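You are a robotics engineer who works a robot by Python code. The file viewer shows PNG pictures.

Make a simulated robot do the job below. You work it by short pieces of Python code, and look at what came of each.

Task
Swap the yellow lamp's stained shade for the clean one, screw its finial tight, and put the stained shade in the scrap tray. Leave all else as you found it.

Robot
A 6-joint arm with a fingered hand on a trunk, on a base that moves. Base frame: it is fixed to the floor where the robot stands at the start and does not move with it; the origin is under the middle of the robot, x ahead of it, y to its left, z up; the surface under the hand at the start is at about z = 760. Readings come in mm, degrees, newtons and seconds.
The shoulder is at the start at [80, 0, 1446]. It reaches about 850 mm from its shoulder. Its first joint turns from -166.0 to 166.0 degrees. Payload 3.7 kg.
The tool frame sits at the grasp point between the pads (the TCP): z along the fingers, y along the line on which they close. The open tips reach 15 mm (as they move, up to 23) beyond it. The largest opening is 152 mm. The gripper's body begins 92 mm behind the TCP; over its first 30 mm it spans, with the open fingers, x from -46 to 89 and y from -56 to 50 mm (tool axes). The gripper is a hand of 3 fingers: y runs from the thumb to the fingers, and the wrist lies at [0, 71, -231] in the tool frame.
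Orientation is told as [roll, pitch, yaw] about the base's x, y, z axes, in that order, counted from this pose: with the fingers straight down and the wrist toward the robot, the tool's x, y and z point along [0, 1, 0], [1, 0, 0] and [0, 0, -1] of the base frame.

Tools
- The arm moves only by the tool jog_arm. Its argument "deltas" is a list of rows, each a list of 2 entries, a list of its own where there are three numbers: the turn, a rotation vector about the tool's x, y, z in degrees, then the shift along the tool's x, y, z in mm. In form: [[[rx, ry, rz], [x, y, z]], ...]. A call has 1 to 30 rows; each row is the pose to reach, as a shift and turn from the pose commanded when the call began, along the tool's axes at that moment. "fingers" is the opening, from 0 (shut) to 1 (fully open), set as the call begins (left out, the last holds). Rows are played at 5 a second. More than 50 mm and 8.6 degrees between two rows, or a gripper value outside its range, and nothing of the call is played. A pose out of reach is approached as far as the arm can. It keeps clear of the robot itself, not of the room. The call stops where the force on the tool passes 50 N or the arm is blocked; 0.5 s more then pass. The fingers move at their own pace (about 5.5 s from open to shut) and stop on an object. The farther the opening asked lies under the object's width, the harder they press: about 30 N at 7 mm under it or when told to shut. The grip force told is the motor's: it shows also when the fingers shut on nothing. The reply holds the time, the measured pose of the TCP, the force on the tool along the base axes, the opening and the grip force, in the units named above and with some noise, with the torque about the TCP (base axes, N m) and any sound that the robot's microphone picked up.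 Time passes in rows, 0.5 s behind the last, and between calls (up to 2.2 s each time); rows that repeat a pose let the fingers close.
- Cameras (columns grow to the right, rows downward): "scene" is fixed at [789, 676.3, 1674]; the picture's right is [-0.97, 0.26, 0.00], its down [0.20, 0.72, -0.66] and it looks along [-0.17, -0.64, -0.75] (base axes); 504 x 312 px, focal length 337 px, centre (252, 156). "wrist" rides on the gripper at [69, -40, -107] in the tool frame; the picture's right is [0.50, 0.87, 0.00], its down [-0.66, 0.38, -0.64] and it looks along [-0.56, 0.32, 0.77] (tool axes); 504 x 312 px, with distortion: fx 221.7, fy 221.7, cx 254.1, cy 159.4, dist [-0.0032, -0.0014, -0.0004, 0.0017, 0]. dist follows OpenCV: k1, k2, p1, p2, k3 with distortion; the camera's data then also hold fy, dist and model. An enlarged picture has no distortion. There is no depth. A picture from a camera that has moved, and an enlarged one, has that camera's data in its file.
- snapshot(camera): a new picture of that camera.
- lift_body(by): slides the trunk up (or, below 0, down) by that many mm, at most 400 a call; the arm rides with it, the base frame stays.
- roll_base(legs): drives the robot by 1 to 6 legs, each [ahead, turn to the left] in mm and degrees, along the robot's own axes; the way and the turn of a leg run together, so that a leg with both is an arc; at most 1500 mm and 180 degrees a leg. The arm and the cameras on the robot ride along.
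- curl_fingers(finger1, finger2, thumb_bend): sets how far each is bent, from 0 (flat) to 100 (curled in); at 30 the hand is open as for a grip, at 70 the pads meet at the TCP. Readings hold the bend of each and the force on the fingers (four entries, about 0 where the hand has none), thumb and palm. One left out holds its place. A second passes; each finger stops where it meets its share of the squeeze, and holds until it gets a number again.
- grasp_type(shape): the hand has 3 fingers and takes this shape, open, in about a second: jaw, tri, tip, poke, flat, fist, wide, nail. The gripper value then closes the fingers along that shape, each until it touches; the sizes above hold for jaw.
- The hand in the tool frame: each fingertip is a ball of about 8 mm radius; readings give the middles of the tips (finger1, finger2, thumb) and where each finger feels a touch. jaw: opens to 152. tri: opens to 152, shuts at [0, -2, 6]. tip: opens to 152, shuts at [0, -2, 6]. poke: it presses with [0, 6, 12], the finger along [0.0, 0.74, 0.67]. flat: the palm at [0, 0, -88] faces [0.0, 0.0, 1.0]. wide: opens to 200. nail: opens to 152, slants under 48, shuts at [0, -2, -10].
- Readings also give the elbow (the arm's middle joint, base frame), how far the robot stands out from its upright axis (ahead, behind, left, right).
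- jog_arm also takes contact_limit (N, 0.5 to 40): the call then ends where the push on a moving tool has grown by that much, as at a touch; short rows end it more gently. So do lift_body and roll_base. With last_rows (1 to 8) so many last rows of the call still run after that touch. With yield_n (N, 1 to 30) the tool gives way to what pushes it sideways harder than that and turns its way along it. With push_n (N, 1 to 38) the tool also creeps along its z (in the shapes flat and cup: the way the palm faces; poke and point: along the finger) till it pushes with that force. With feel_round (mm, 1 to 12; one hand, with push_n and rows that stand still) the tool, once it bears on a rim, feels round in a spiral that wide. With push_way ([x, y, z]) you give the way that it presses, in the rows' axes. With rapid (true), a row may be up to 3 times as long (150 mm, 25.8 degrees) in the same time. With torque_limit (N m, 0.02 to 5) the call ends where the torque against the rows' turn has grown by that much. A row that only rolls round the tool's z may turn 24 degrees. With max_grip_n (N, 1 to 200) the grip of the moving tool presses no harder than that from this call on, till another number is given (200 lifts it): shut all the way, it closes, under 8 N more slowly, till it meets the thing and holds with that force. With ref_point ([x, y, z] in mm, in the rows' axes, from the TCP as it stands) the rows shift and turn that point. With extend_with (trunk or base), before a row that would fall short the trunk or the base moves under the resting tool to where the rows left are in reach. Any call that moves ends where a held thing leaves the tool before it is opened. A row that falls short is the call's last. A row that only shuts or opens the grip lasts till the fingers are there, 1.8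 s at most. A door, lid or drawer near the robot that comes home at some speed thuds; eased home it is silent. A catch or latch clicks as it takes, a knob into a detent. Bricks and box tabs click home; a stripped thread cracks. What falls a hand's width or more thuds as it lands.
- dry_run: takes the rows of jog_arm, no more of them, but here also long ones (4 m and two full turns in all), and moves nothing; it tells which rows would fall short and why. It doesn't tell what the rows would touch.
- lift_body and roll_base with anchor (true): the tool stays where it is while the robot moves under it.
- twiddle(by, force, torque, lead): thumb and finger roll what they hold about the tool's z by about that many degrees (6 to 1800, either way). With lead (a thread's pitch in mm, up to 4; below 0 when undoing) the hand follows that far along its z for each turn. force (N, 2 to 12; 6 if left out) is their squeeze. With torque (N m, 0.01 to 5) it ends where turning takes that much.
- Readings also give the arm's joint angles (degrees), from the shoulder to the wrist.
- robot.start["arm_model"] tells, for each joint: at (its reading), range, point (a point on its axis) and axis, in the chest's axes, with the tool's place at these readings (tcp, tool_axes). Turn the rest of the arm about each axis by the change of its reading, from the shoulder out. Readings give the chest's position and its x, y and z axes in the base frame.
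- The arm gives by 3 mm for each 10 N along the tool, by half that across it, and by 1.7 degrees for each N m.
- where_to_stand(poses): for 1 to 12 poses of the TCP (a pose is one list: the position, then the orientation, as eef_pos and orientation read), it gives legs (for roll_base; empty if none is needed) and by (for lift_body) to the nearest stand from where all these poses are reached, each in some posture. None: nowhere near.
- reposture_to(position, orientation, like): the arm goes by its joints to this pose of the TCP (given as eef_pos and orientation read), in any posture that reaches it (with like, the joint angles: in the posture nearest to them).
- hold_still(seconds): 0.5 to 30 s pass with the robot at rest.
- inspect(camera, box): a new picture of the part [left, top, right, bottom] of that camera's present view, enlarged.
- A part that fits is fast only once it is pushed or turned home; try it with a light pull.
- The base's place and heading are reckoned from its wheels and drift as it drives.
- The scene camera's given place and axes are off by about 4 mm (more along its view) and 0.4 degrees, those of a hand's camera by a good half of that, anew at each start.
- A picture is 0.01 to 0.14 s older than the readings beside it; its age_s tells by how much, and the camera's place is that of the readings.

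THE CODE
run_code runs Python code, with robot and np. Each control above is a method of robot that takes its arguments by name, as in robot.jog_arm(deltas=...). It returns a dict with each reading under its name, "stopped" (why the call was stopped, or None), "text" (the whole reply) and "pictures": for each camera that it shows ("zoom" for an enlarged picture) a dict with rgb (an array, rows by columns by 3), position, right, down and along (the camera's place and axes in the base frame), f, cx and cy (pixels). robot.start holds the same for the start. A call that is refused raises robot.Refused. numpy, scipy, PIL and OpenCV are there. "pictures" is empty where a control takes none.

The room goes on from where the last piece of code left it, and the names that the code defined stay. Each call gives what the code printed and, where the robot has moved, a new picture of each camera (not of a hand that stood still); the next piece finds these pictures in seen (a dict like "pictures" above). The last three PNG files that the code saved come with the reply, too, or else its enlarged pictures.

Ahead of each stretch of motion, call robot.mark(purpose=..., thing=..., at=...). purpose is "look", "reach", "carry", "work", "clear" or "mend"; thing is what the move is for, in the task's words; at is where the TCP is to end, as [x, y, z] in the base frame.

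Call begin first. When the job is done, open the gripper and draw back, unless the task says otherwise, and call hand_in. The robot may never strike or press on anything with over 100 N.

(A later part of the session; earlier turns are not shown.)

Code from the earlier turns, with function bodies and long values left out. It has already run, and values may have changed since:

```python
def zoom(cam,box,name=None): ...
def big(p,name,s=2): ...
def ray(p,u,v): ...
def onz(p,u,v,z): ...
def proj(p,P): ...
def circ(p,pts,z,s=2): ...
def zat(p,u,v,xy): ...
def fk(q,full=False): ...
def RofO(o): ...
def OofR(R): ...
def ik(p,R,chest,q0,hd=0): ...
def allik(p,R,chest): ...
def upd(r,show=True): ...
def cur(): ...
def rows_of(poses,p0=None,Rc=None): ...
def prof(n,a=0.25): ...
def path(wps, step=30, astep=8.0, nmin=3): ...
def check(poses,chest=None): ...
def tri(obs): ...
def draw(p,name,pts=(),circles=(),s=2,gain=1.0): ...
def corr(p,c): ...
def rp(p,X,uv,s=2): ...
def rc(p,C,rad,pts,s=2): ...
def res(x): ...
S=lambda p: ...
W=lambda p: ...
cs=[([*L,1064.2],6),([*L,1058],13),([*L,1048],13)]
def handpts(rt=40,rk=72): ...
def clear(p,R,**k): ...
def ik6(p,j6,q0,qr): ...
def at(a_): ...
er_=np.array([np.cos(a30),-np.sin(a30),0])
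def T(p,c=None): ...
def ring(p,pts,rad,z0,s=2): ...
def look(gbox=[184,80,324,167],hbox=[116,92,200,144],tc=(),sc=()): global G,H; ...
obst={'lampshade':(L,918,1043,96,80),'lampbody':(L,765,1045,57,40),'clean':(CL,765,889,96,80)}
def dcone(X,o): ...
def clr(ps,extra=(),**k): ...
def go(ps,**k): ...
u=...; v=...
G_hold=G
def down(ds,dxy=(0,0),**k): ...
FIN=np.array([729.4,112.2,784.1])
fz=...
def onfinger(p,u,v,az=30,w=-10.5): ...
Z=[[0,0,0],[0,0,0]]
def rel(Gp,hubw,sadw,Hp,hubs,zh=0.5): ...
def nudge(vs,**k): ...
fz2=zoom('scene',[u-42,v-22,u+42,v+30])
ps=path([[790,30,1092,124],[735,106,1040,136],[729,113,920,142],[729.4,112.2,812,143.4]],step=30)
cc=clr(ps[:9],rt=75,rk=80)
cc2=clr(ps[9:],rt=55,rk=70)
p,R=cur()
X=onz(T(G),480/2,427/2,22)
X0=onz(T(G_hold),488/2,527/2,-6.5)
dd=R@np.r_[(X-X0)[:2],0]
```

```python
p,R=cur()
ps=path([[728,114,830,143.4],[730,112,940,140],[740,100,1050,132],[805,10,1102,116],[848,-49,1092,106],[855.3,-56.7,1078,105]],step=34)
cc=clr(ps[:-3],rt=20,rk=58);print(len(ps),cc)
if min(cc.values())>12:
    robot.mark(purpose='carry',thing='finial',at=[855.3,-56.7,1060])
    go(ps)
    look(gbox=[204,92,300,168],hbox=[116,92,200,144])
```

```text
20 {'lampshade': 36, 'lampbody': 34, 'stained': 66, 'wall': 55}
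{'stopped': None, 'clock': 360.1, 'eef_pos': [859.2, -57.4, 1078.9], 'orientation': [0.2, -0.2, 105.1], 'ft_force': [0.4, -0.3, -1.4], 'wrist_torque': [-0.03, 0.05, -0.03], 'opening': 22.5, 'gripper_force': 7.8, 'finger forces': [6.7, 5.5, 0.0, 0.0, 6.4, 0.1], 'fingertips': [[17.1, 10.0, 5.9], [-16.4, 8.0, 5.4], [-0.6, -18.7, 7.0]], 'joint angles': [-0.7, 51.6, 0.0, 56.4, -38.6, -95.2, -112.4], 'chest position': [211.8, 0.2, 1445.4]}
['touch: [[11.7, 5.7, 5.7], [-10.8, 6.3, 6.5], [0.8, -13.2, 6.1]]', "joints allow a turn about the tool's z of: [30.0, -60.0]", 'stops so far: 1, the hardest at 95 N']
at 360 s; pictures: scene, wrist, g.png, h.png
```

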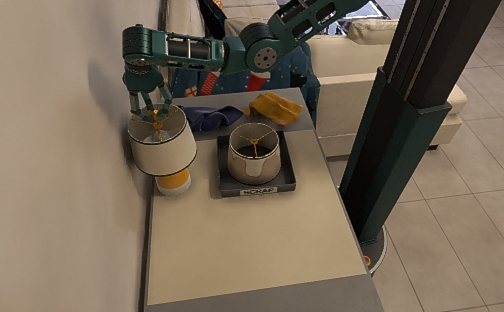

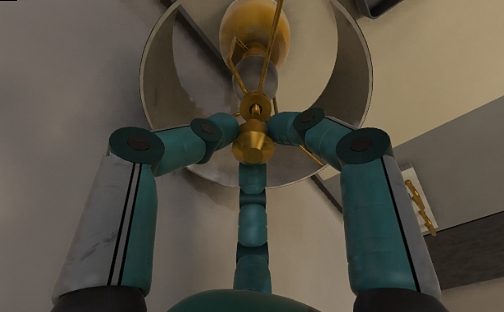

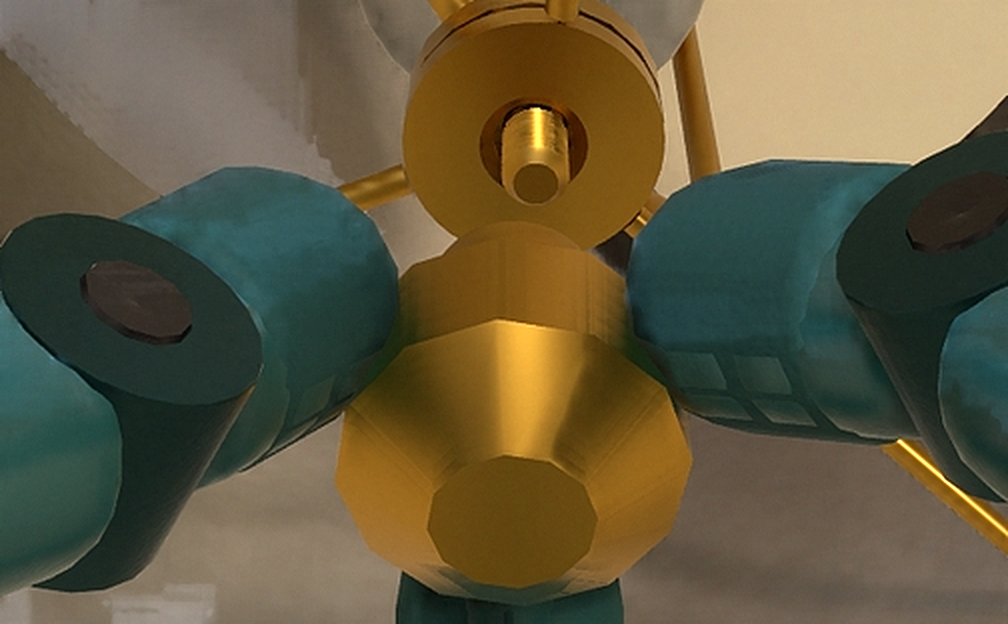

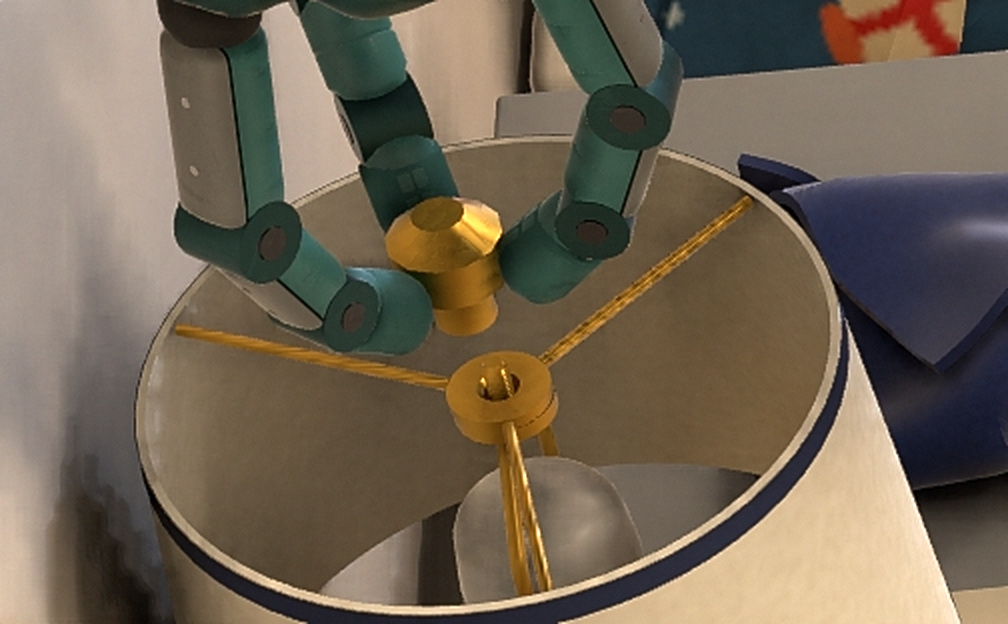

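```python
p,R=cur()
def Wd(Gp,p,R):
    q=T(Gp);q['position']=p+R@q['position']
    for k in ('right','down','along'): q[k]=R@q[k]
    return q
Gw=Wd(G,p,R)
stud,e1=tri([(Gw,535/2,183/2),(S(H),494/2,363/2)])
ftop,e2=tri([(Gw,512/2,523/2),(S(H),437/2,214/2)])
print(stud,e1,ftop,e2,R.T@(ftop-p))
edge=onz(T(G),515/2,222/2,22.5);nb=edge-7.2*er_;uv=proj(T(G),nb)[0];print(nb,uv*2)
fbot,e3=tri([(Gw,*uv),(S(H),467/2,313/2)]);print(fbot,e3,'axis',ftop-fbot,'to stud',stud-fbot)
```

```text
[ 855.58  -57.23 1042.3 ] [0.43, 0.43] [ 858.43  -57.51 1087.76] [0.22, 0.22] [ 0.81  0.13 -8.86]
[-0.6   0.89 22.5 ] [515.2  298.55]
[ 858.2   -57.22 1058.43] [0.33, 0.33] axis [ 0.22 -0.29 29.33] to stud [ -2.62  -0.01 -16.13]
at 360 s; pictures: none, as the robot has not moved
```

```python
nudge([[-1,0,-3],[-2.2,0,-8],[-2.6,0,-12.5]])
look(gbox=[204,92,300,168],hbox=[116,92,200,144])
```

```text
{'stopped': None, 'clock': 361.2, 'eef_pos': [856.1, -56.4, 1066.2], 'orientation': [0.2, -0.2, 105.1], 'ft_force': [-0.2, -0.4, -0.8], 'wrist_torque': [-0.01, -0.02, 0.04], 'opening': 22.5, 'gripper_force': 7.7, 'finger forces': [6.8, 5.6, 0.0, 0.1, 6.4, 0.1], 'fingertips': [[17.1, 10.0, 5.9], [-16.4, 8.0, 5.4], [-0.6, -18.7, 7.0]], 'joint angles': [-0.7, 50.5, 0.0, 56.1, -38.5, -94.1, -111.5], 'chest position': [211.9, 0.3, 1445.4]}
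['touch: [[12.5, 5.7, 5.9], [-11.1, 6.5, 5.7], [0.4, -12.9, 6.0]]', "joints allow a turn about the tool's z of: [30.0, -60.0]", 'stops so far: 1, the hardest at 95 N']
at 361 s; pictures: scene, wrist, g.png, h.png
```

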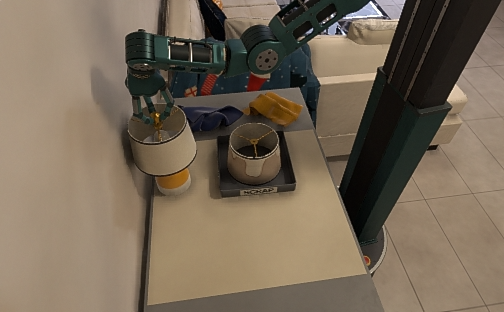

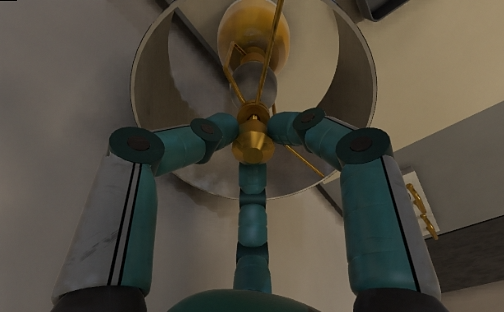

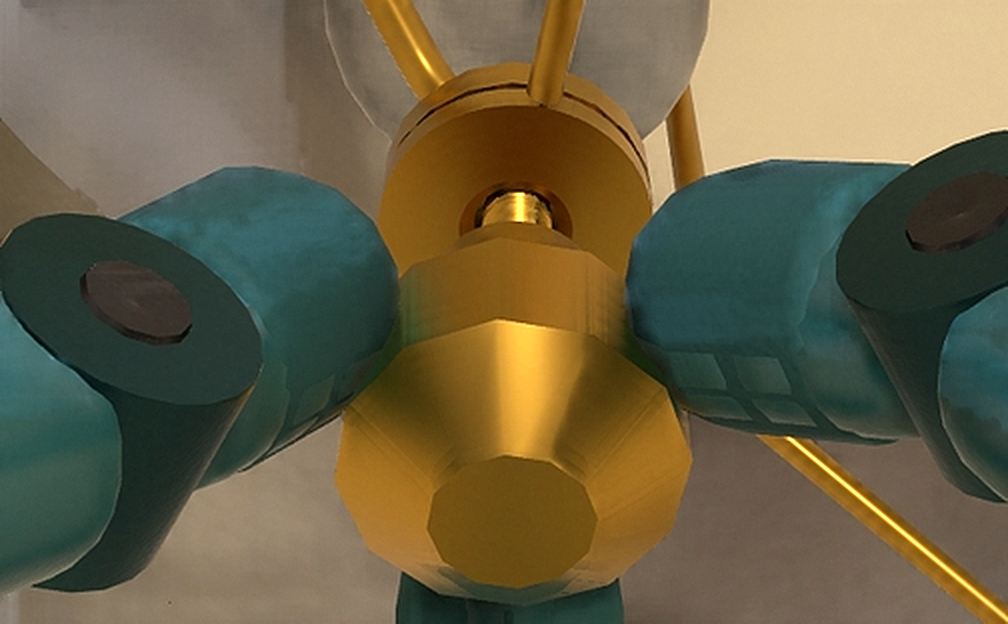

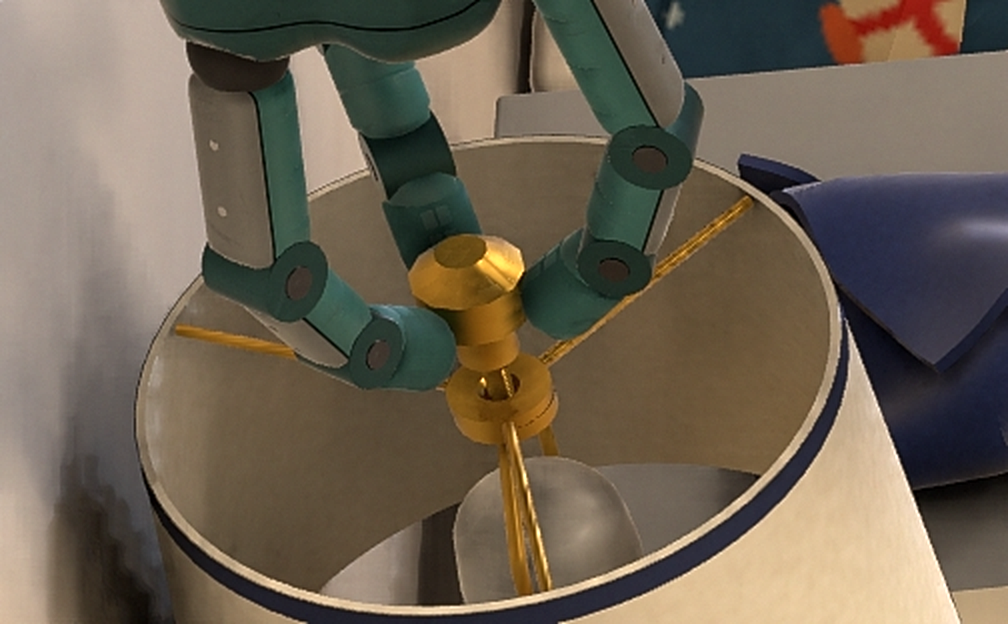

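```python
p,R=cur();Gw=Wd(G,p,R)
hubc,e1=tri([(Gw,515/2,235/2),(S(H),499.5/2,387/2)])
fbot,e3=tri([(Gw,*uv),(S(H),489.5/2,349/2)]);print(hubc,e1,fbot,e3,stud-fbot)
r=down(list(np.arange(1.5,14,1.0)),contact_limit=3)
look(gbox=[204,92,300,168],hbox=[116,92,200,144],sc=cs)
```

```text
[ 855.41  -56.23 1035.51] [0.03, 0.03] [ 855.11  -56.74 1046.87] [0.15, 0.15] [ 0.47 -0.49 -4.57]
{'stopped': "stopped in row 10: the force on the tool changed by as much as was asked; the commanded pose now lies on the row's line, as far along as the tool got", 'clock': 363.7, 'eef_pos': [856.2, -56.9, 1058.1], 'orientation': [0.2, -0.1, 105.1], 'ft_force': [0.8, 0.5, 1.4], 'wrist_torque': [0.01, -0.04, 0.02], 'opening': 23.2, 'gripper_force': 7.4, 'finger forces': [6.6, 6.0, 0.1, 0.1, 6.8, 0.1], 'fingertips': [[16.1, 9.4, 4.9], [-16.7, 8.2, 4.4], [-0.1, -18.5, 5.6]], 'joint angles': [-0.8, 50.2, 0.0, 55.1, -38.5, -93.0, -110.6], 'chest position': [211.5, 0.3, 1445.4]}
['touch: [[12.0, 5.8, 4.0], [-11.0, 5.8, 6.0], [-0.3, -13.3, 5.5]]', "joints allow a turn about the tool's z of: [30.0, -60.0]", 'stops so far: 1, the hardest at 95 N', "stopped in row 10: the force on the tool changed by as much as was asked; the commanded pose now lies on the row's line, as far along as the tool got"]
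at 364 s; pictures: scene, wrist, g.png, h.png
```

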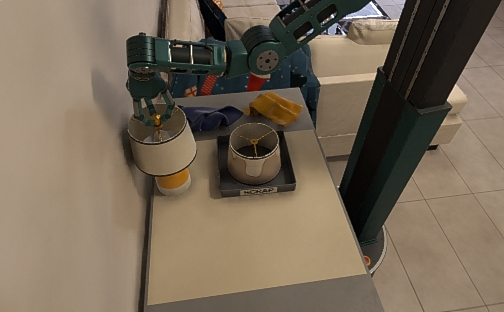

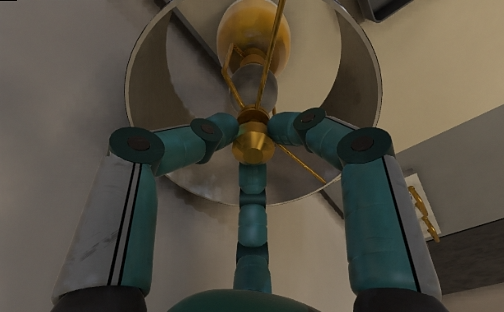

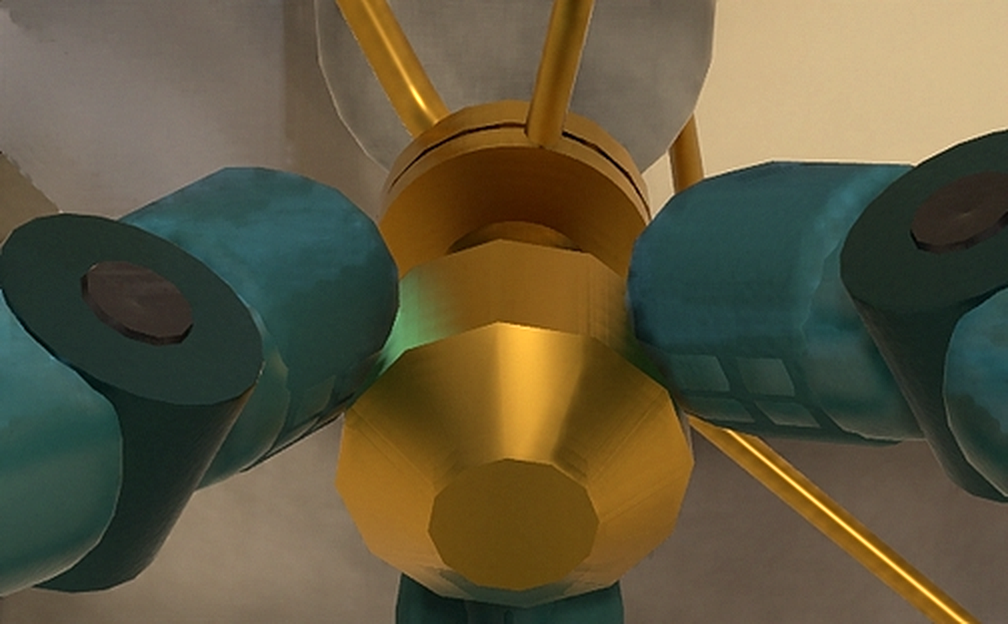

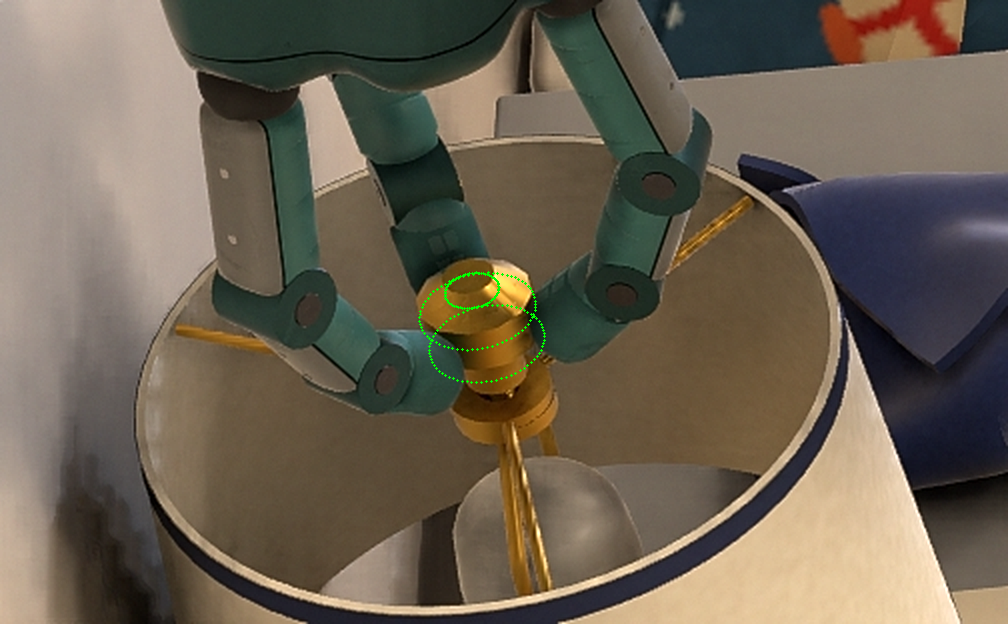

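```python
robot.mark(purpose='work',thing='finial',at=[855.5,-57,1055])
rows=[[[0,0,a_],[0,0,0]] for a_ in (-8,-20,-33,-45,-52,-46,-35,-23,-11,-3,0)]
r=upd(robot.jog_arm(deltas=rows,push_n=3,max_grip_n=12))
look(gbox=[204,92,300,168],hbox=[116,92,200,144],sc=cs)
```

```text
{'stopped': None, 'clock': 366.4, 'eef_pos': [855.2, -59.1, 1058.0], 'orientation': [0.0, -0.4, 105.2], 'ft_force': [-0.5, -1.6, 0.9], 'wrist_torque': [-0.01, -0.01, 0.03], 'opening': 23.7, 'gripper_force': 11.9, 'finger forces': [10.8, 11.1, 0.0, 0.1, 10.0, 0.0], 'fingertips': [[15.8, 8.9, 4.3], [-17.1, 10.1, 5.7], [0.2, -18.1, 4.8]], 'joint angles': [-0.7, 50.0, 0.0, 55.2, -38.3, -92.9, -110.7], 'chest position': [211.5, 0.1, 1445.8]}
['touch: [[9.2, 7.3, 4.8], [-11.7, 7.5, 4.7], [0.8, -12.2, 4.9]]', "joints allow a turn about the tool's z of: [30.0, -60.0]", 'stops so far: 1, the hardest at 95 N']
at 366 s; pictures: scene, wrist, g.png, h.png
```

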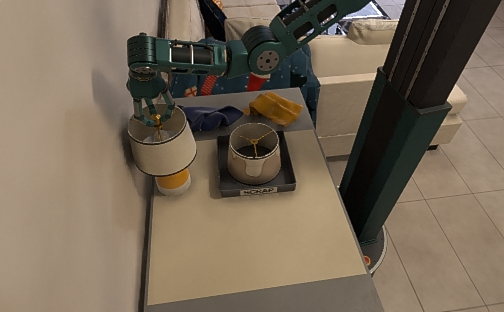

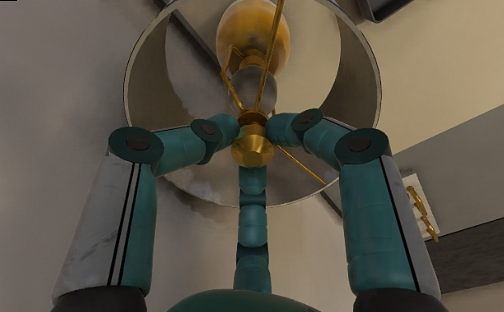

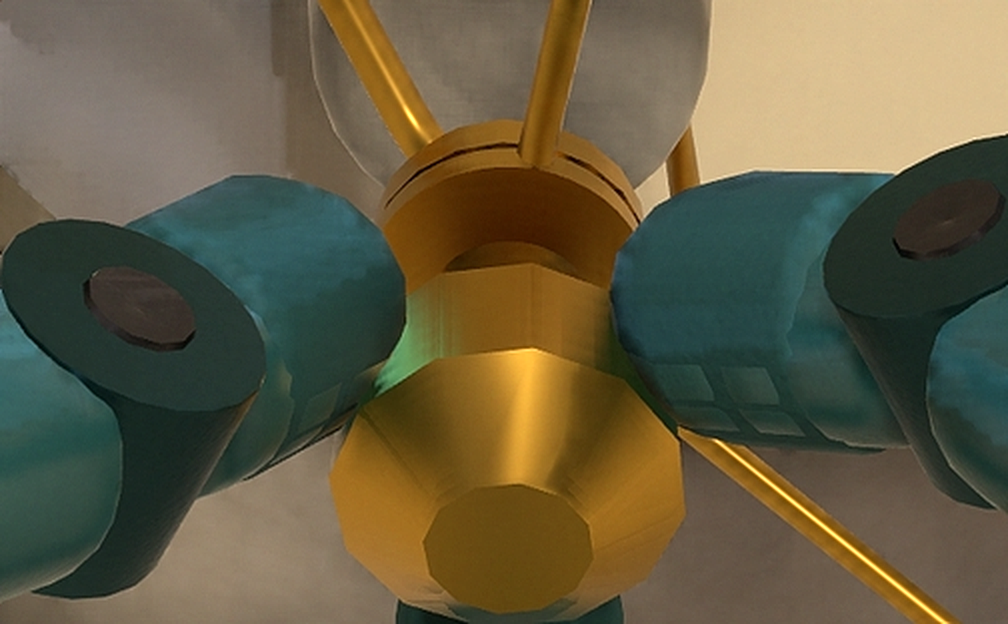

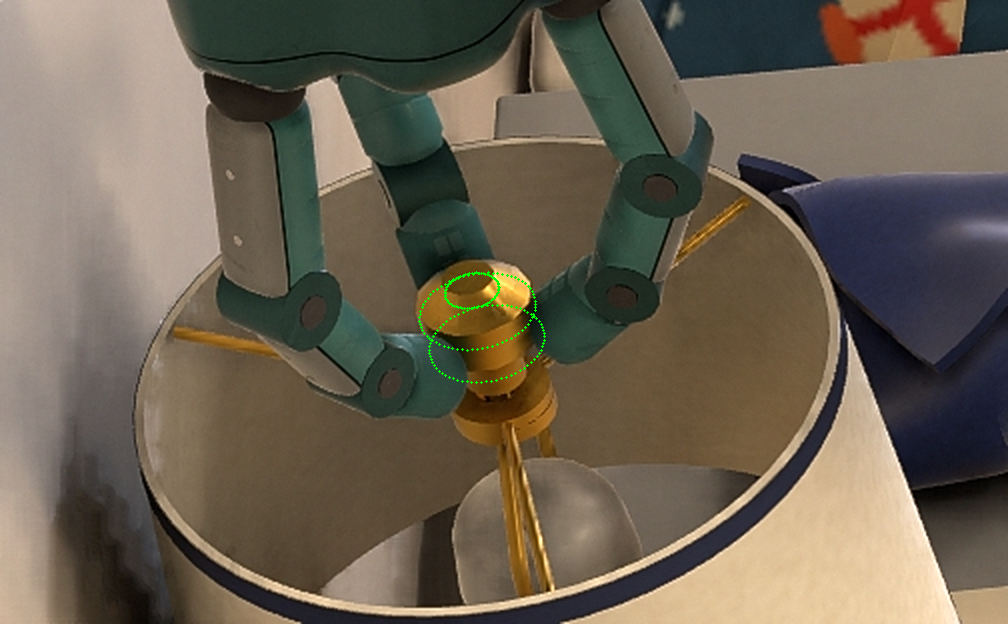

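```python
p,R=cur()
X=onz(T(G),508/2,549/2,-10);dd=R@np.r_[(X-X0)[:2],0];print(X,dd)
pt=p+dd+[0,0,2.5]
ps=[(p,R)]*2+[(p+(pt-p)*.5,RofO([0,-.2,115])),(pt,RofO([0,0,125]))]
upd(robot.jog_arm(deltas=rows_of(ps),fingers=0.21))
r=upd(robot.twiddle(by=360,lead=1.0,force=8,torque=0.15))
look(gbox=[204,92,300,168],hbox=[116,92,200,144],sc=cs)
```

```text
[ -0.79   0.52 -10.  ] [0.48 1.16 0.01]
{'stopped': None, 'clock': 368.6, 'eef_pos': [856.8, -57.1, 1059.1], 'orientation': [0.1, 0.4, 124.9], 'ft_force': [-0.4, -0.2, 0.1], 'wrist_torque': [0.0, 0.01, 0.01], 'opening': 33.2, 'gripper_force': 0.0, 'finger forces': [0.0, 0.0, 0.0, 0.0, 0.0, 0.0], 'fingertips': [[21.1, 12.2, 6.0], [-20.7, 12.3, 5.9], [0.1, -24.2, 5.7]], 'joint angles': [0.1, 45.1, 0.0, 65.7, -32.4, -85.8, -129.6], 'chest position': [212.3, 0.1, 1445.7]}
["joints allow a turn about the tool's z of: [50.0, -40.0]", 'stops so far: 1, the hardest at 95 N']
{'stopped': None, 'clock': 411.1, 'eef_pos': [855.9, -56.9, 1056.5], 'orientation': [-0.1, 0.0, 94.4], 'ft_force': [0.0, -0.2, -0.3], 'wrist_torque': [-0.01, -0.01, 0.0], 'opening': 31.6, 'gripper_force': 0.1, 'finger forces': [0.0, 0.1, 0.0, 0.0, 0.0, 0.0], 'fingertips': [[21.1, 12.2, 6.0], [-20.7, 12.3, 5.9], [0.1, -24.2, 5.7]], 'joint angles': [-1.0, 53.2, 0.0, 48.2, -40.2, -96.6, -99.7], 'chest position': [212.1, 0.3, 1445.7]}
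['mean force: [0.31, 0.25, 0.2]', 'stops so far: 1, the hardest at 95 N', 'fingers rolled: 360.0', 'strokes: 8']
at 411 s; pictures: scene, wrist, g.png, h.png
```

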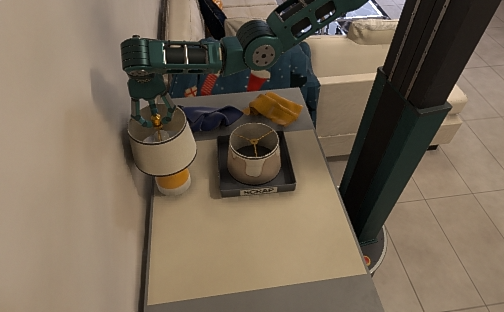

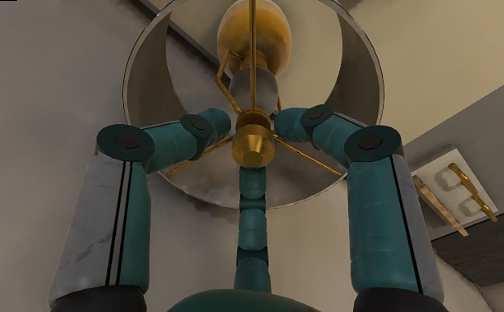

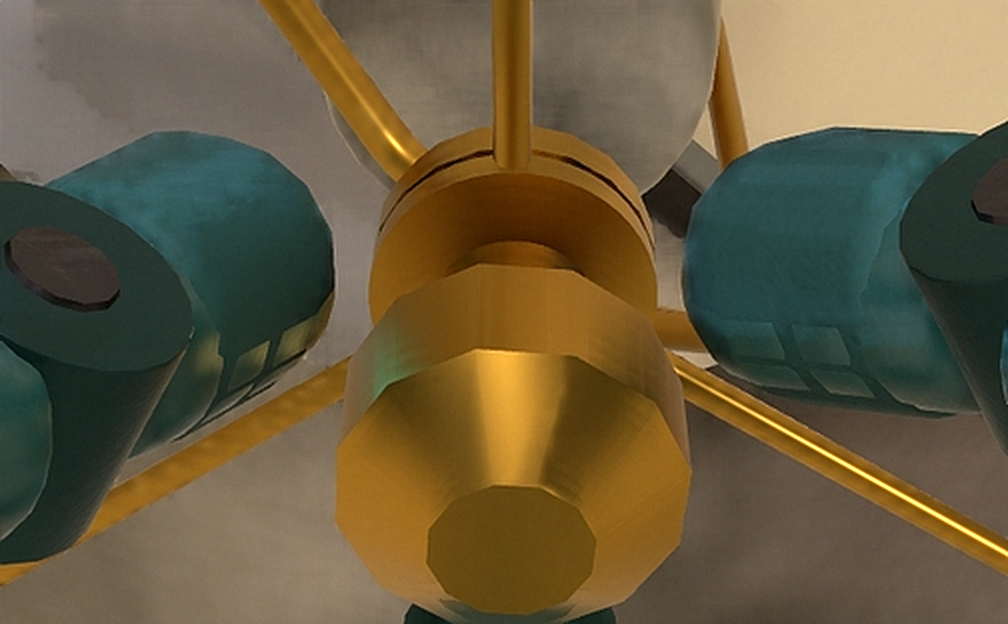

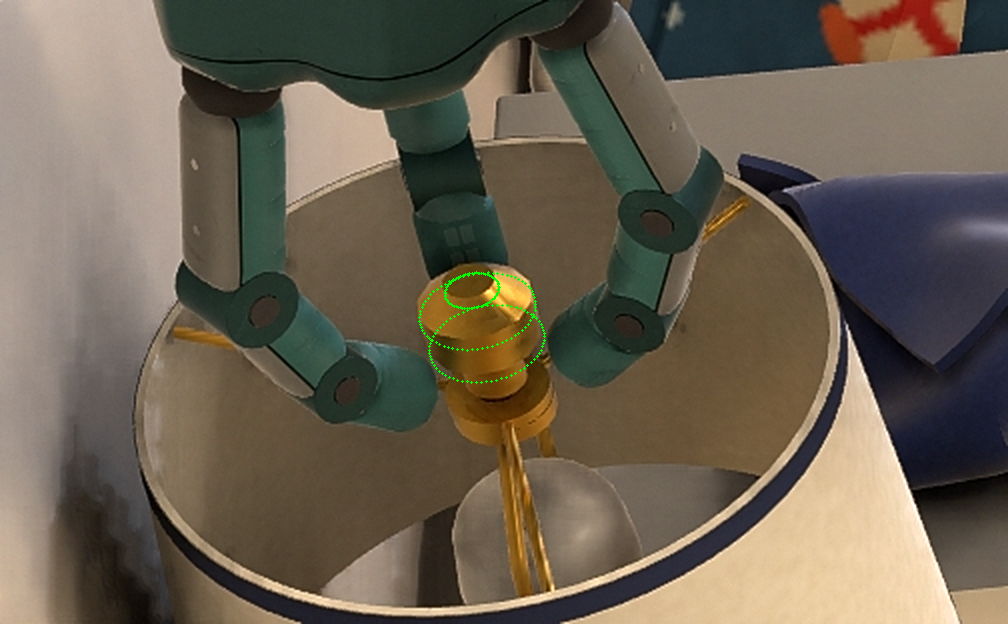

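```python
def windback(z,yaw=125):
    p,R=cur();y0=OofR(R)[2];pt=np.array([p[0],p[1],z])
    n=int(np.ceil(abs(yaw-y0)/8.3))
    ps=[(p+(pt-p)*t,RofO([0,0,y0+(yaw-y0)*t])) for t in np.arange(1,n+1)/n]
    return upd(robot.jog_arm(deltas=rows_of(ps)))
windback(1061.5)
r=upd(robot.twiddle(by=360,lead=1.0,force=8,torque=0.15))
look(gbox=[204,92,300,168],hbox=[116,92,200,144],sc=cs)
```

```text
{'stopped': None, 'clock': 412.4, 'eef_pos': [855.5, -58.3, 1060.9], 'orientation': [0.2, 0.1, 124.9], 'ft_force': [0.0, 0.5, 0.1], 'wrist_torque': [0.0, -0.07, 0.02], 'opening': 31.7, 'gripper_force': 0.0, 'finger forces': [0.1, 0.0, 0.1, 0.0, 0.1, 0.1], 'fingertips': [[21.1, 12.2, 6.0], [-20.7, 12.3, 5.9], [0.1, -24.2, 5.7]], 'joint angles': [0.2, 45.2, 0.0, 65.9, -32.0, -86.2, -130.0], 'chest position': [212.0, 0.1, 1445.7]}
["joints allow a turn about the tool's z of: [50.0, -40.0]", 'stops so far: 1, the hardest at 95 N']
{'stopped': None, 'clock': 455.2, 'eef_pos': [855.7, -58.6, 1057.3], 'orientation': [-1.3, 0.9, 93.5], 'ft_force': [0.7, 0.3, -0.6], 'wrist_torque': [0.02, 0.05, 0.01], 'opening': 30.1, 'gripper_force': 0.1, 'finger forces': [0.0, 0.0, 0.0, 0.0, 0.1, 0.0], 'fingertips': [[20.0, 11.5, 5.9], [-20.0, 11.2, 5.5], [0.1, -24.2, 5.7]], 'joint angles': [-1.4, 52.4, 0.0, 50.1, -41.1, -97.2, -98.8], 'chest position': [212.1, 0.2, 1445.7]}
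['mean force: [-0.26, -0.19, -0.69]', 'stops so far: 1, the hardest at 95 N', 'fingers rolled: 360.0', 'strokes: 8']
at 455 s; pictures: scene, wrist, g.png, h.png
```

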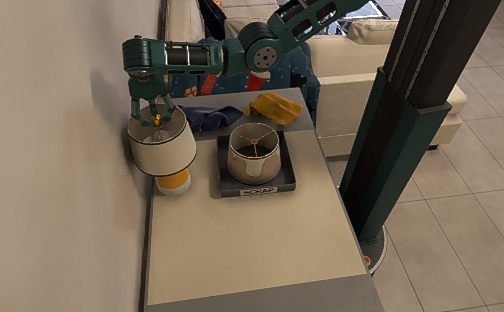

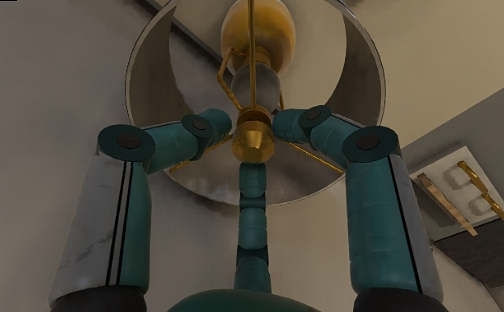

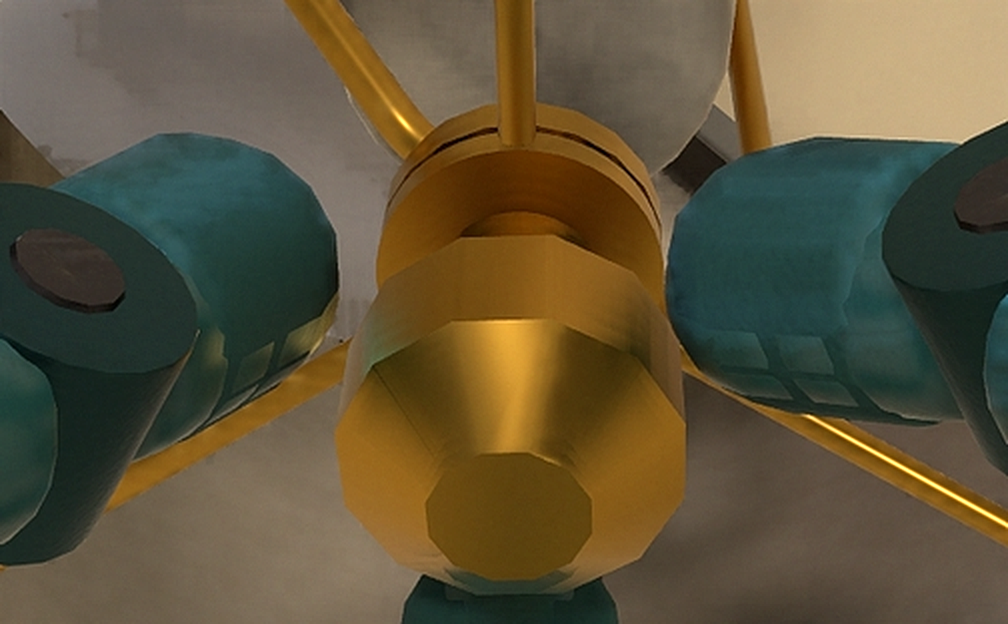

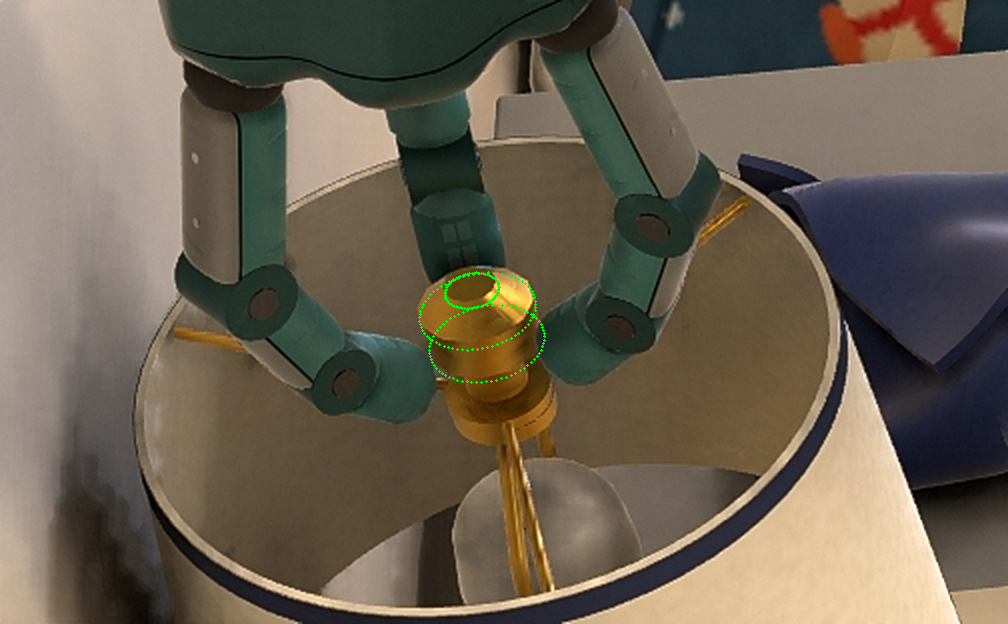

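```python
windback(1060.5)
r=upd(robot.twiddle(by=360,lead=1.0,force=8,torque=0.15))
look(gbox=[204,92,300,168],hbox=[116,92,200,144],sc=cs)
```

```text
{'stopped': None, 'clock': 456.6, 'eef_pos': [855.5, -57.3, 1060.4], 'orientation': [-0.2, 0.2, 125.3], 'ft_force': [0.6, -0.2, 0.4], 'wrist_torque': [0.01, -0.04, 0.02], 'opening': 30.4, 'gripper_force': 0.1, 'finger forces': [0.0, 0.0, 0.0, 0.1, 0.1, 0.0], 'fingertips': [[20.5, 11.7, 5.7], [-20.0, 11.2, 5.5], [0.1, -24.2, 5.7]], 'joint angles': [0.2, 44.9, 0.0, 66.4, -31.8, -85.9, -130.2], 'chest position': [212.0, 0.1, 1445.7]}
["joints allow a turn about the tool's z of: [50.0, -40.0]", 'stops so far: 1, the hardest at 95 N']
{'stopped': None, 'clock': 499.3, 'eef_pos': [855.9, -57.2, 1056.3], 'orientation': [-1.0, 0.5, 94.6], 'ft_force': [0.4, 0.0, -0.1], 'wrist_torque': [0.01, 0.02, 0.01], 'opening': 29.8, 'gripper_force': 0.2, 'finger forces': [0.1, 0.0, 0.0, 0.1, 0.0, 0.0], 'fingertips': [[21.8, 12.1, 6.4], [-20.8, 12.4, 6.2], [0.4, -25.2, 6.6]], 'joint angles': [-1.2, 52.1, 0.0, 50.7, -40.7, -96.8, -100.0], 'chest position': [212.2, 0.2, 1445.7]}
['mean force: [-0.26, 0.04, -0.47]', 'stops so far: 1, the hardest at 95 N', 'fingers rolled: 360.0', 'strokes: 8']
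at 499 s; pictures: scene, wrist, g.png, h.png
```

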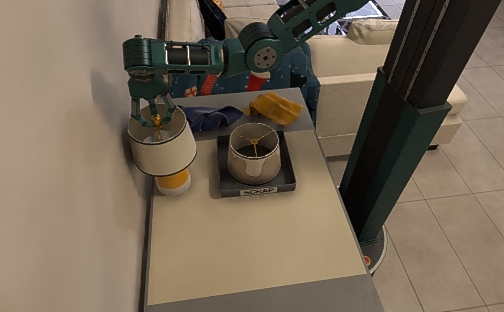

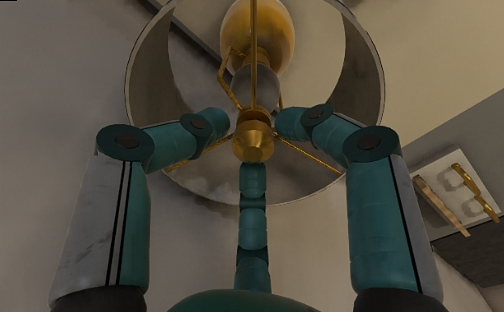

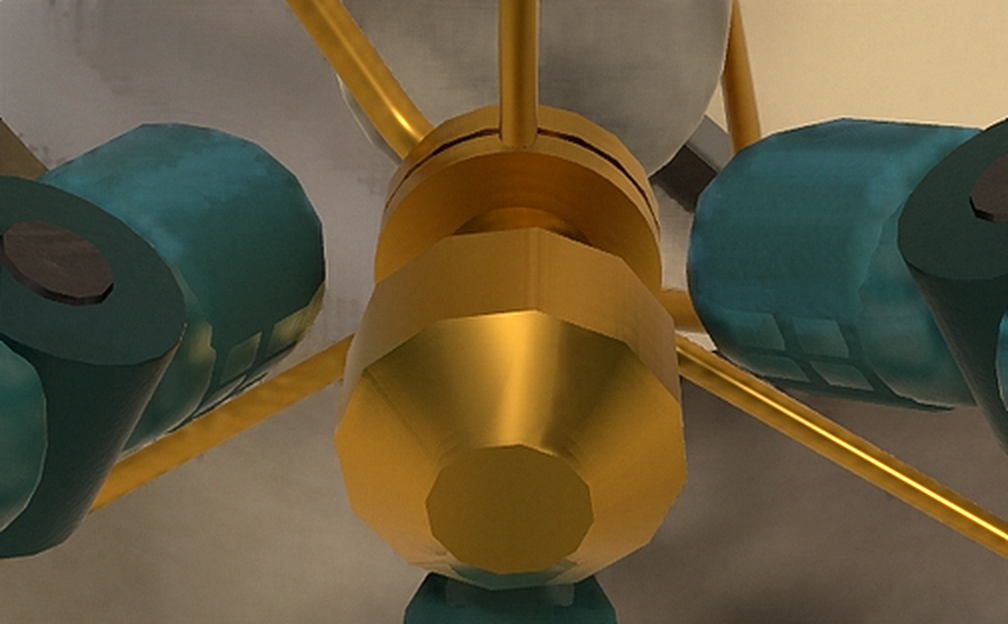

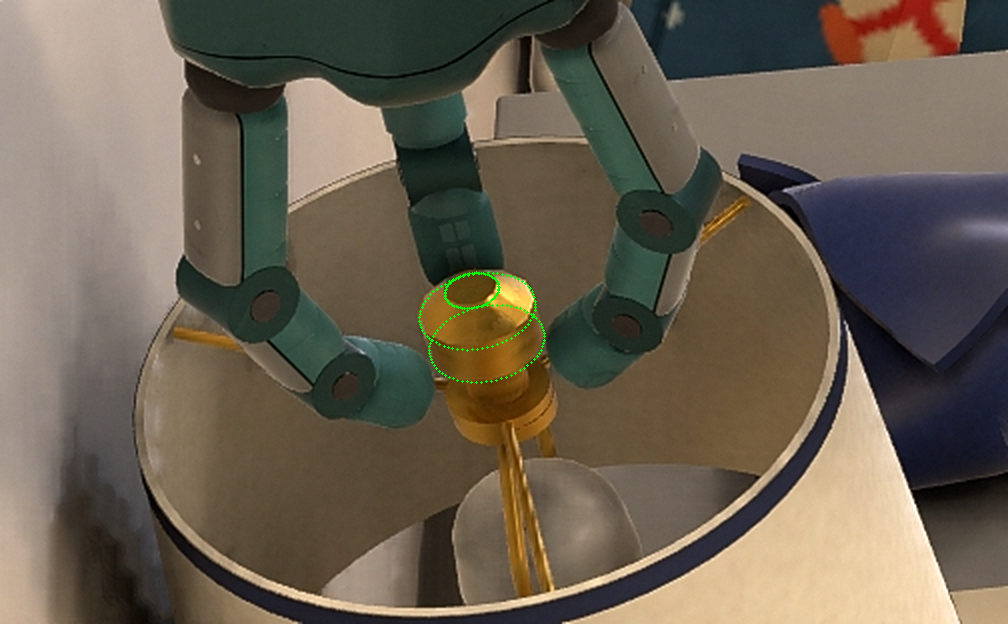

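```python
windback(1059.5)
r=upd(robot.twiddle(by=270,lead=1.0,force=8,torque=0.15))
look(gbox=[204,92,300,168],hbox=[116,92,200,144],sc=cs)
```

```text
{'stopped': None, 'clock': 500.7, 'eef_pos': [855.3, -56.9, 1060.3], 'orientation': [0.1, 0.3, 124.6], 'ft_force': [-0.6, -0.7, -0.9], 'wrist_torque': [-0.05, 0.01, -0.04], 'opening': 30.4, 'gripper_force': 0.0, 'finger forces': [0.1, 0.0, 0.0, 0.0, 0.0, 0.1], 'fingertips': [[20.7, 12.5, 6.2], [-20.8, 12.4, 6.2], [0.4, -25.2, 6.6]], 'joint angles': [0.1, 45.1, 0.0, 66.0, -32.2, -86.2, -129.7], 'chest position': [212.2, 0.2, 1445.7]}
["joints allow a turn about the tool's z of: [50.0, -40.0]", 'stops so far: 1, the hardest at 95 N']
{'stopped': None, 'clock': 537.3, 'eef_pos': [855.6, -56.4, 1057.1], 'orientation': [-0.2, 0.0, 134.1], 'ft_force': [0.8, -0.9, 0.2], 'wrist_torque': [-0.03, -0.02, -0.01], 'opening': 28.1, 'gripper_force': 0.1, 'finger forces': [0.0, 0.0, 0.0, 0.0, 0.1, 0.1], 'fingertips': [[20.1, 11.3, 6.0], [-20.1, 12.0, 6.0], [-0.1, -22.8, 6.5]], 'joint angles': [1.1, 43.2, 0.0, 69.2, -27.1, -82.6, -138.6], 'chest position': [212.0, 0.3, 1445.7]}
['mean force: [-0.36, -0.08, -0.13]', 'stops so far: 1, the hardest at 95 N', 'fingers rolled: 270.0', 'strokes: 7']
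at 537 s; pictures: scene, wrist, g.png, h.png
```

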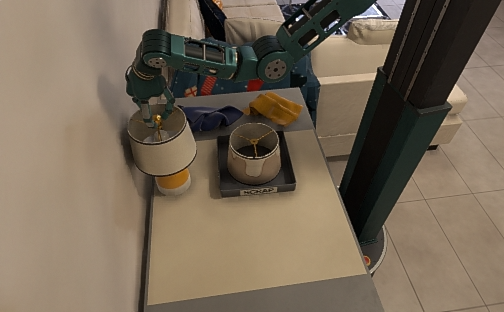

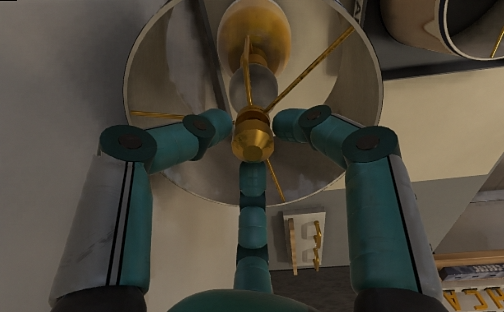

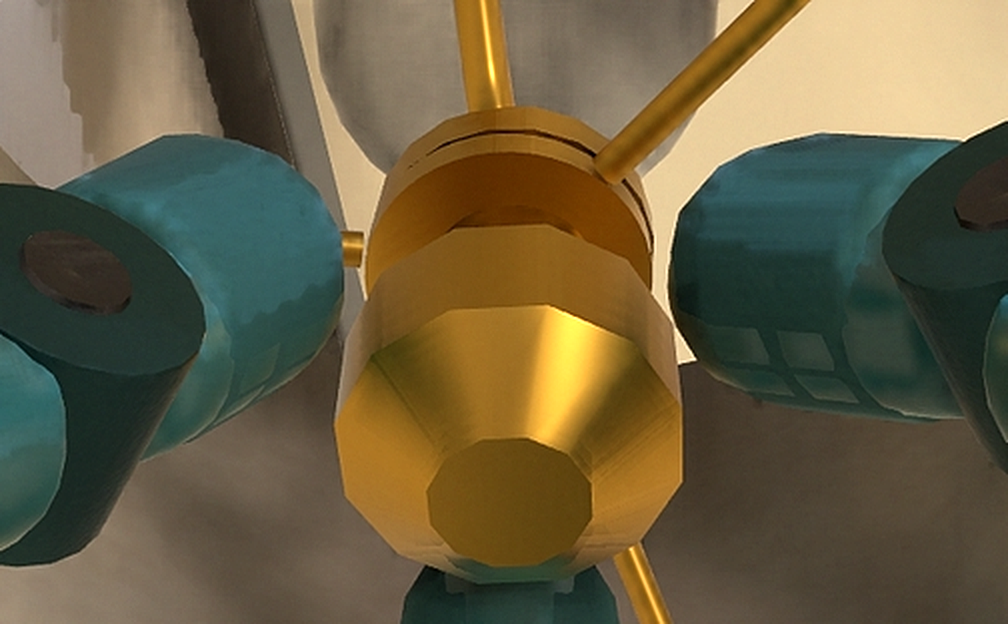

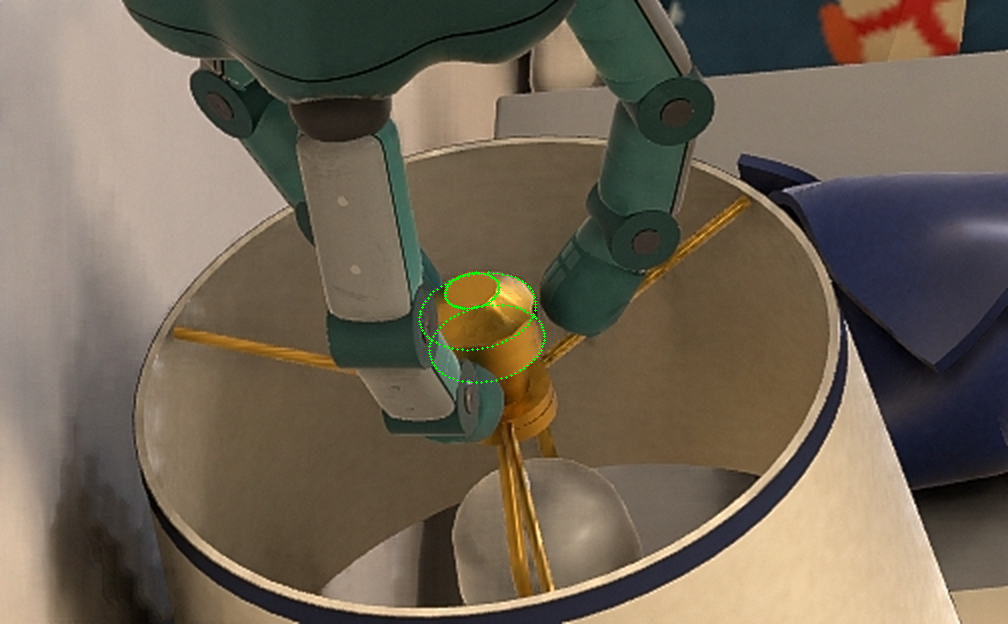

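```python
rows=[Z,Z]+[[[0,0,a_],[0,0,0]] for a_ in np.arange(4,37,4.)]+[[[0,0,36.],[0,0,0]]]
r=upd(robot.jog_arm(deltas=rows,fingers=0.08,max_grip_n=12,torque_limit=0.18))
look(gbox=[204,92,300,168],hbox=[116,92,200,144],sc=cs)
```

```text
{'stopped': None, 'clock': 541.1, 'eef_pos': [855.7, -57.1, 1058.2], 'orientation': [-0.2, -0.1, 97.7], 'ft_force': [0.5, 0.7, -1.1], 'wrist_torque': [-0.02, -0.01, 0.03], 'opening': 21.6, 'gripper_force': 11.9, 'finger forces': [10.9, 10.9, 0.1, 0.0, 10.9, 0.1], 'fingertips': [[16.4, 9.1, 6.1], [-15.7, 8.9, 5.8], [0.3, -18.8, 6.5]], 'joint angles': [-0.9, 52.0, 0.0, 51.0, -39.7, -95.6, -103.1], 'chest position': [212.5, 0.2, 1445.7]}
['touch: [[11.3, 6.8, 6.0], [-11.1, 7.4, 5.9], [-0.2, -13.2, 6.2]]', "joints allow a turn about the tool's z of: [20.0, -60.0]", 'stops so far: 1, the hardest at 95 N']
at 541 s; pictures: scene, wrist, g.png, h.png
```

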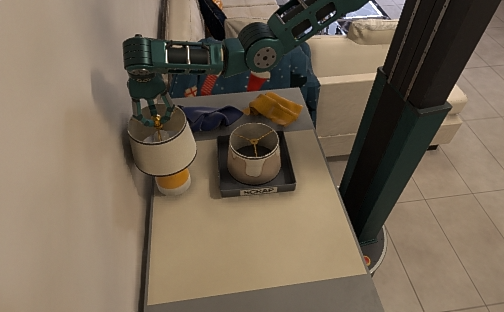

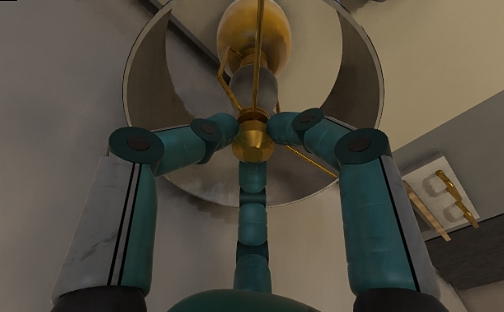

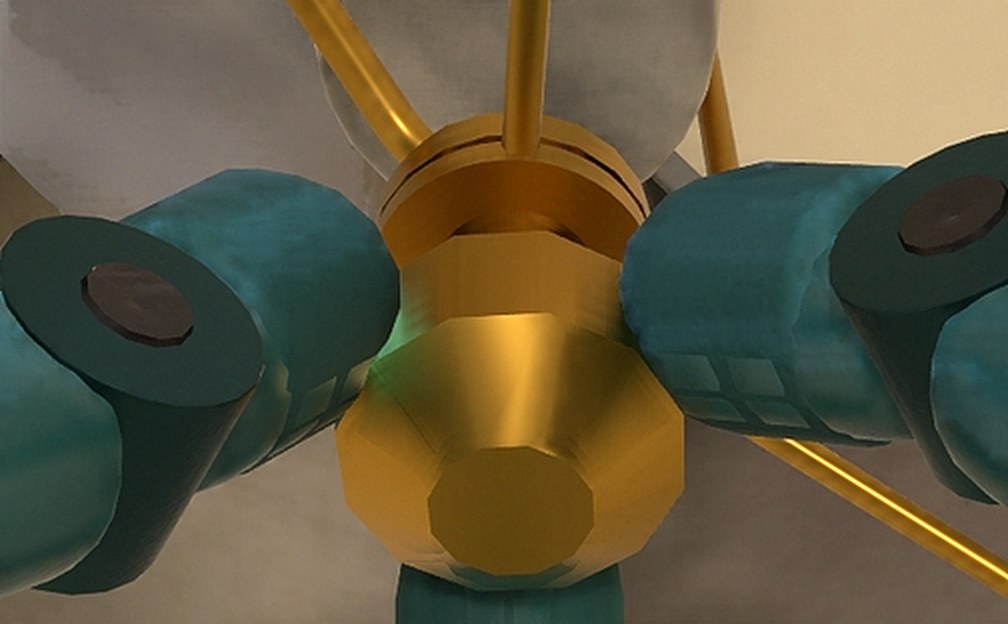

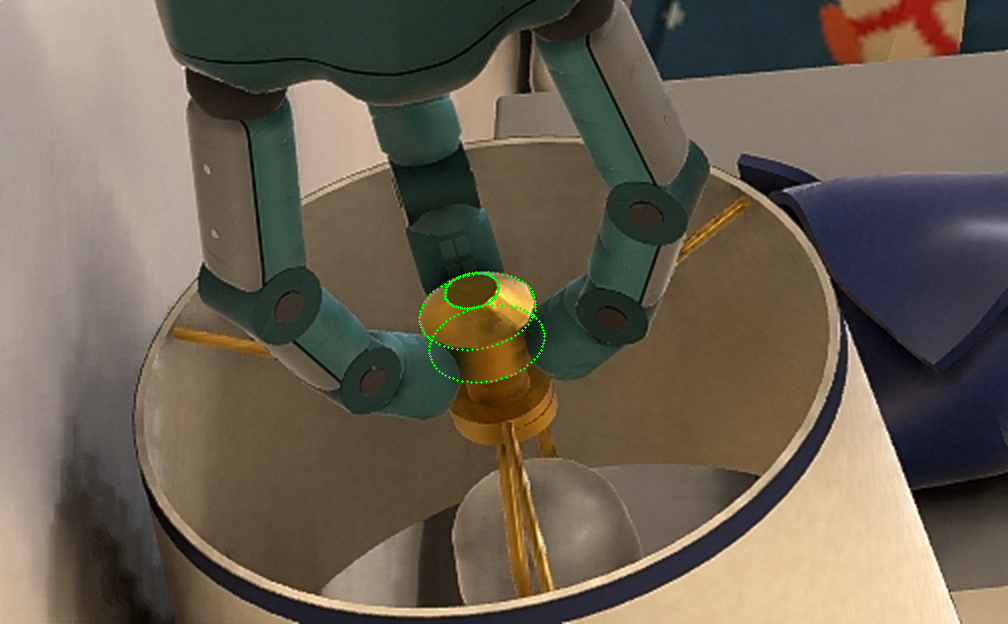

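```python
def stroke(deg=44,tl=0.18,yaw=142):
    p,R=cur();b_=OofR(R)[2]-yaw
    upd(robot.jog_arm(deltas=[Z]+[[[0,0,b_*t],[0,0,0]] for t in (.2,.5,.8,1)],fingers=0.21),False)
    rows=[Z,Z]+[[[0,0,a_],[0,0,0]] for a_ in np.arange(4,deg+.1,4.)]
    return upd(robot.jog_arm(deltas=rows,fingers=0.08,torque_limit=tl))
r=stroke()
look(gbox=[204,92,300,168],hbox=[116,92,200,144],sc=cs)
```

```text
{'stopped': None, 'clock': 548.6, 'eef_pos': [856.2, -56.0, 1056.2], 'orientation': [-0.3, -0.2, 98.5], 'ft_force': [-1.9, 0.8, -0.2], 'wrist_torque': [0.03, 0.01, 0.03], 'opening': 22.2, 'gripper_force': 8.5, 'finger forces': [7.2, 7.6, 0.0, 0.0, 7.8, 0.0], 'fingertips': [[16.2, 9.1, 5.8], [-15.6, 8.3, 5.9], [0.2, -19.1, 5.7]], 'joint angles': [-1.0, 51.6, 0.0, 51.9, -39.7, -95.5, -104.0], 'chest position': [212.8, 0.2, 1445.6]}
['touch: [[10.5, 5.7, 6.4], [-11.7, 6.0, 5.5], [0.2, -13.9, 5.7]]', "joints allow a turn about the tool's z of: [20.0, -60.0]", 'stops so far: 1, the hardest at 95 N']
at 549 s; pictures: scene, wrist, g.png, h.png
```

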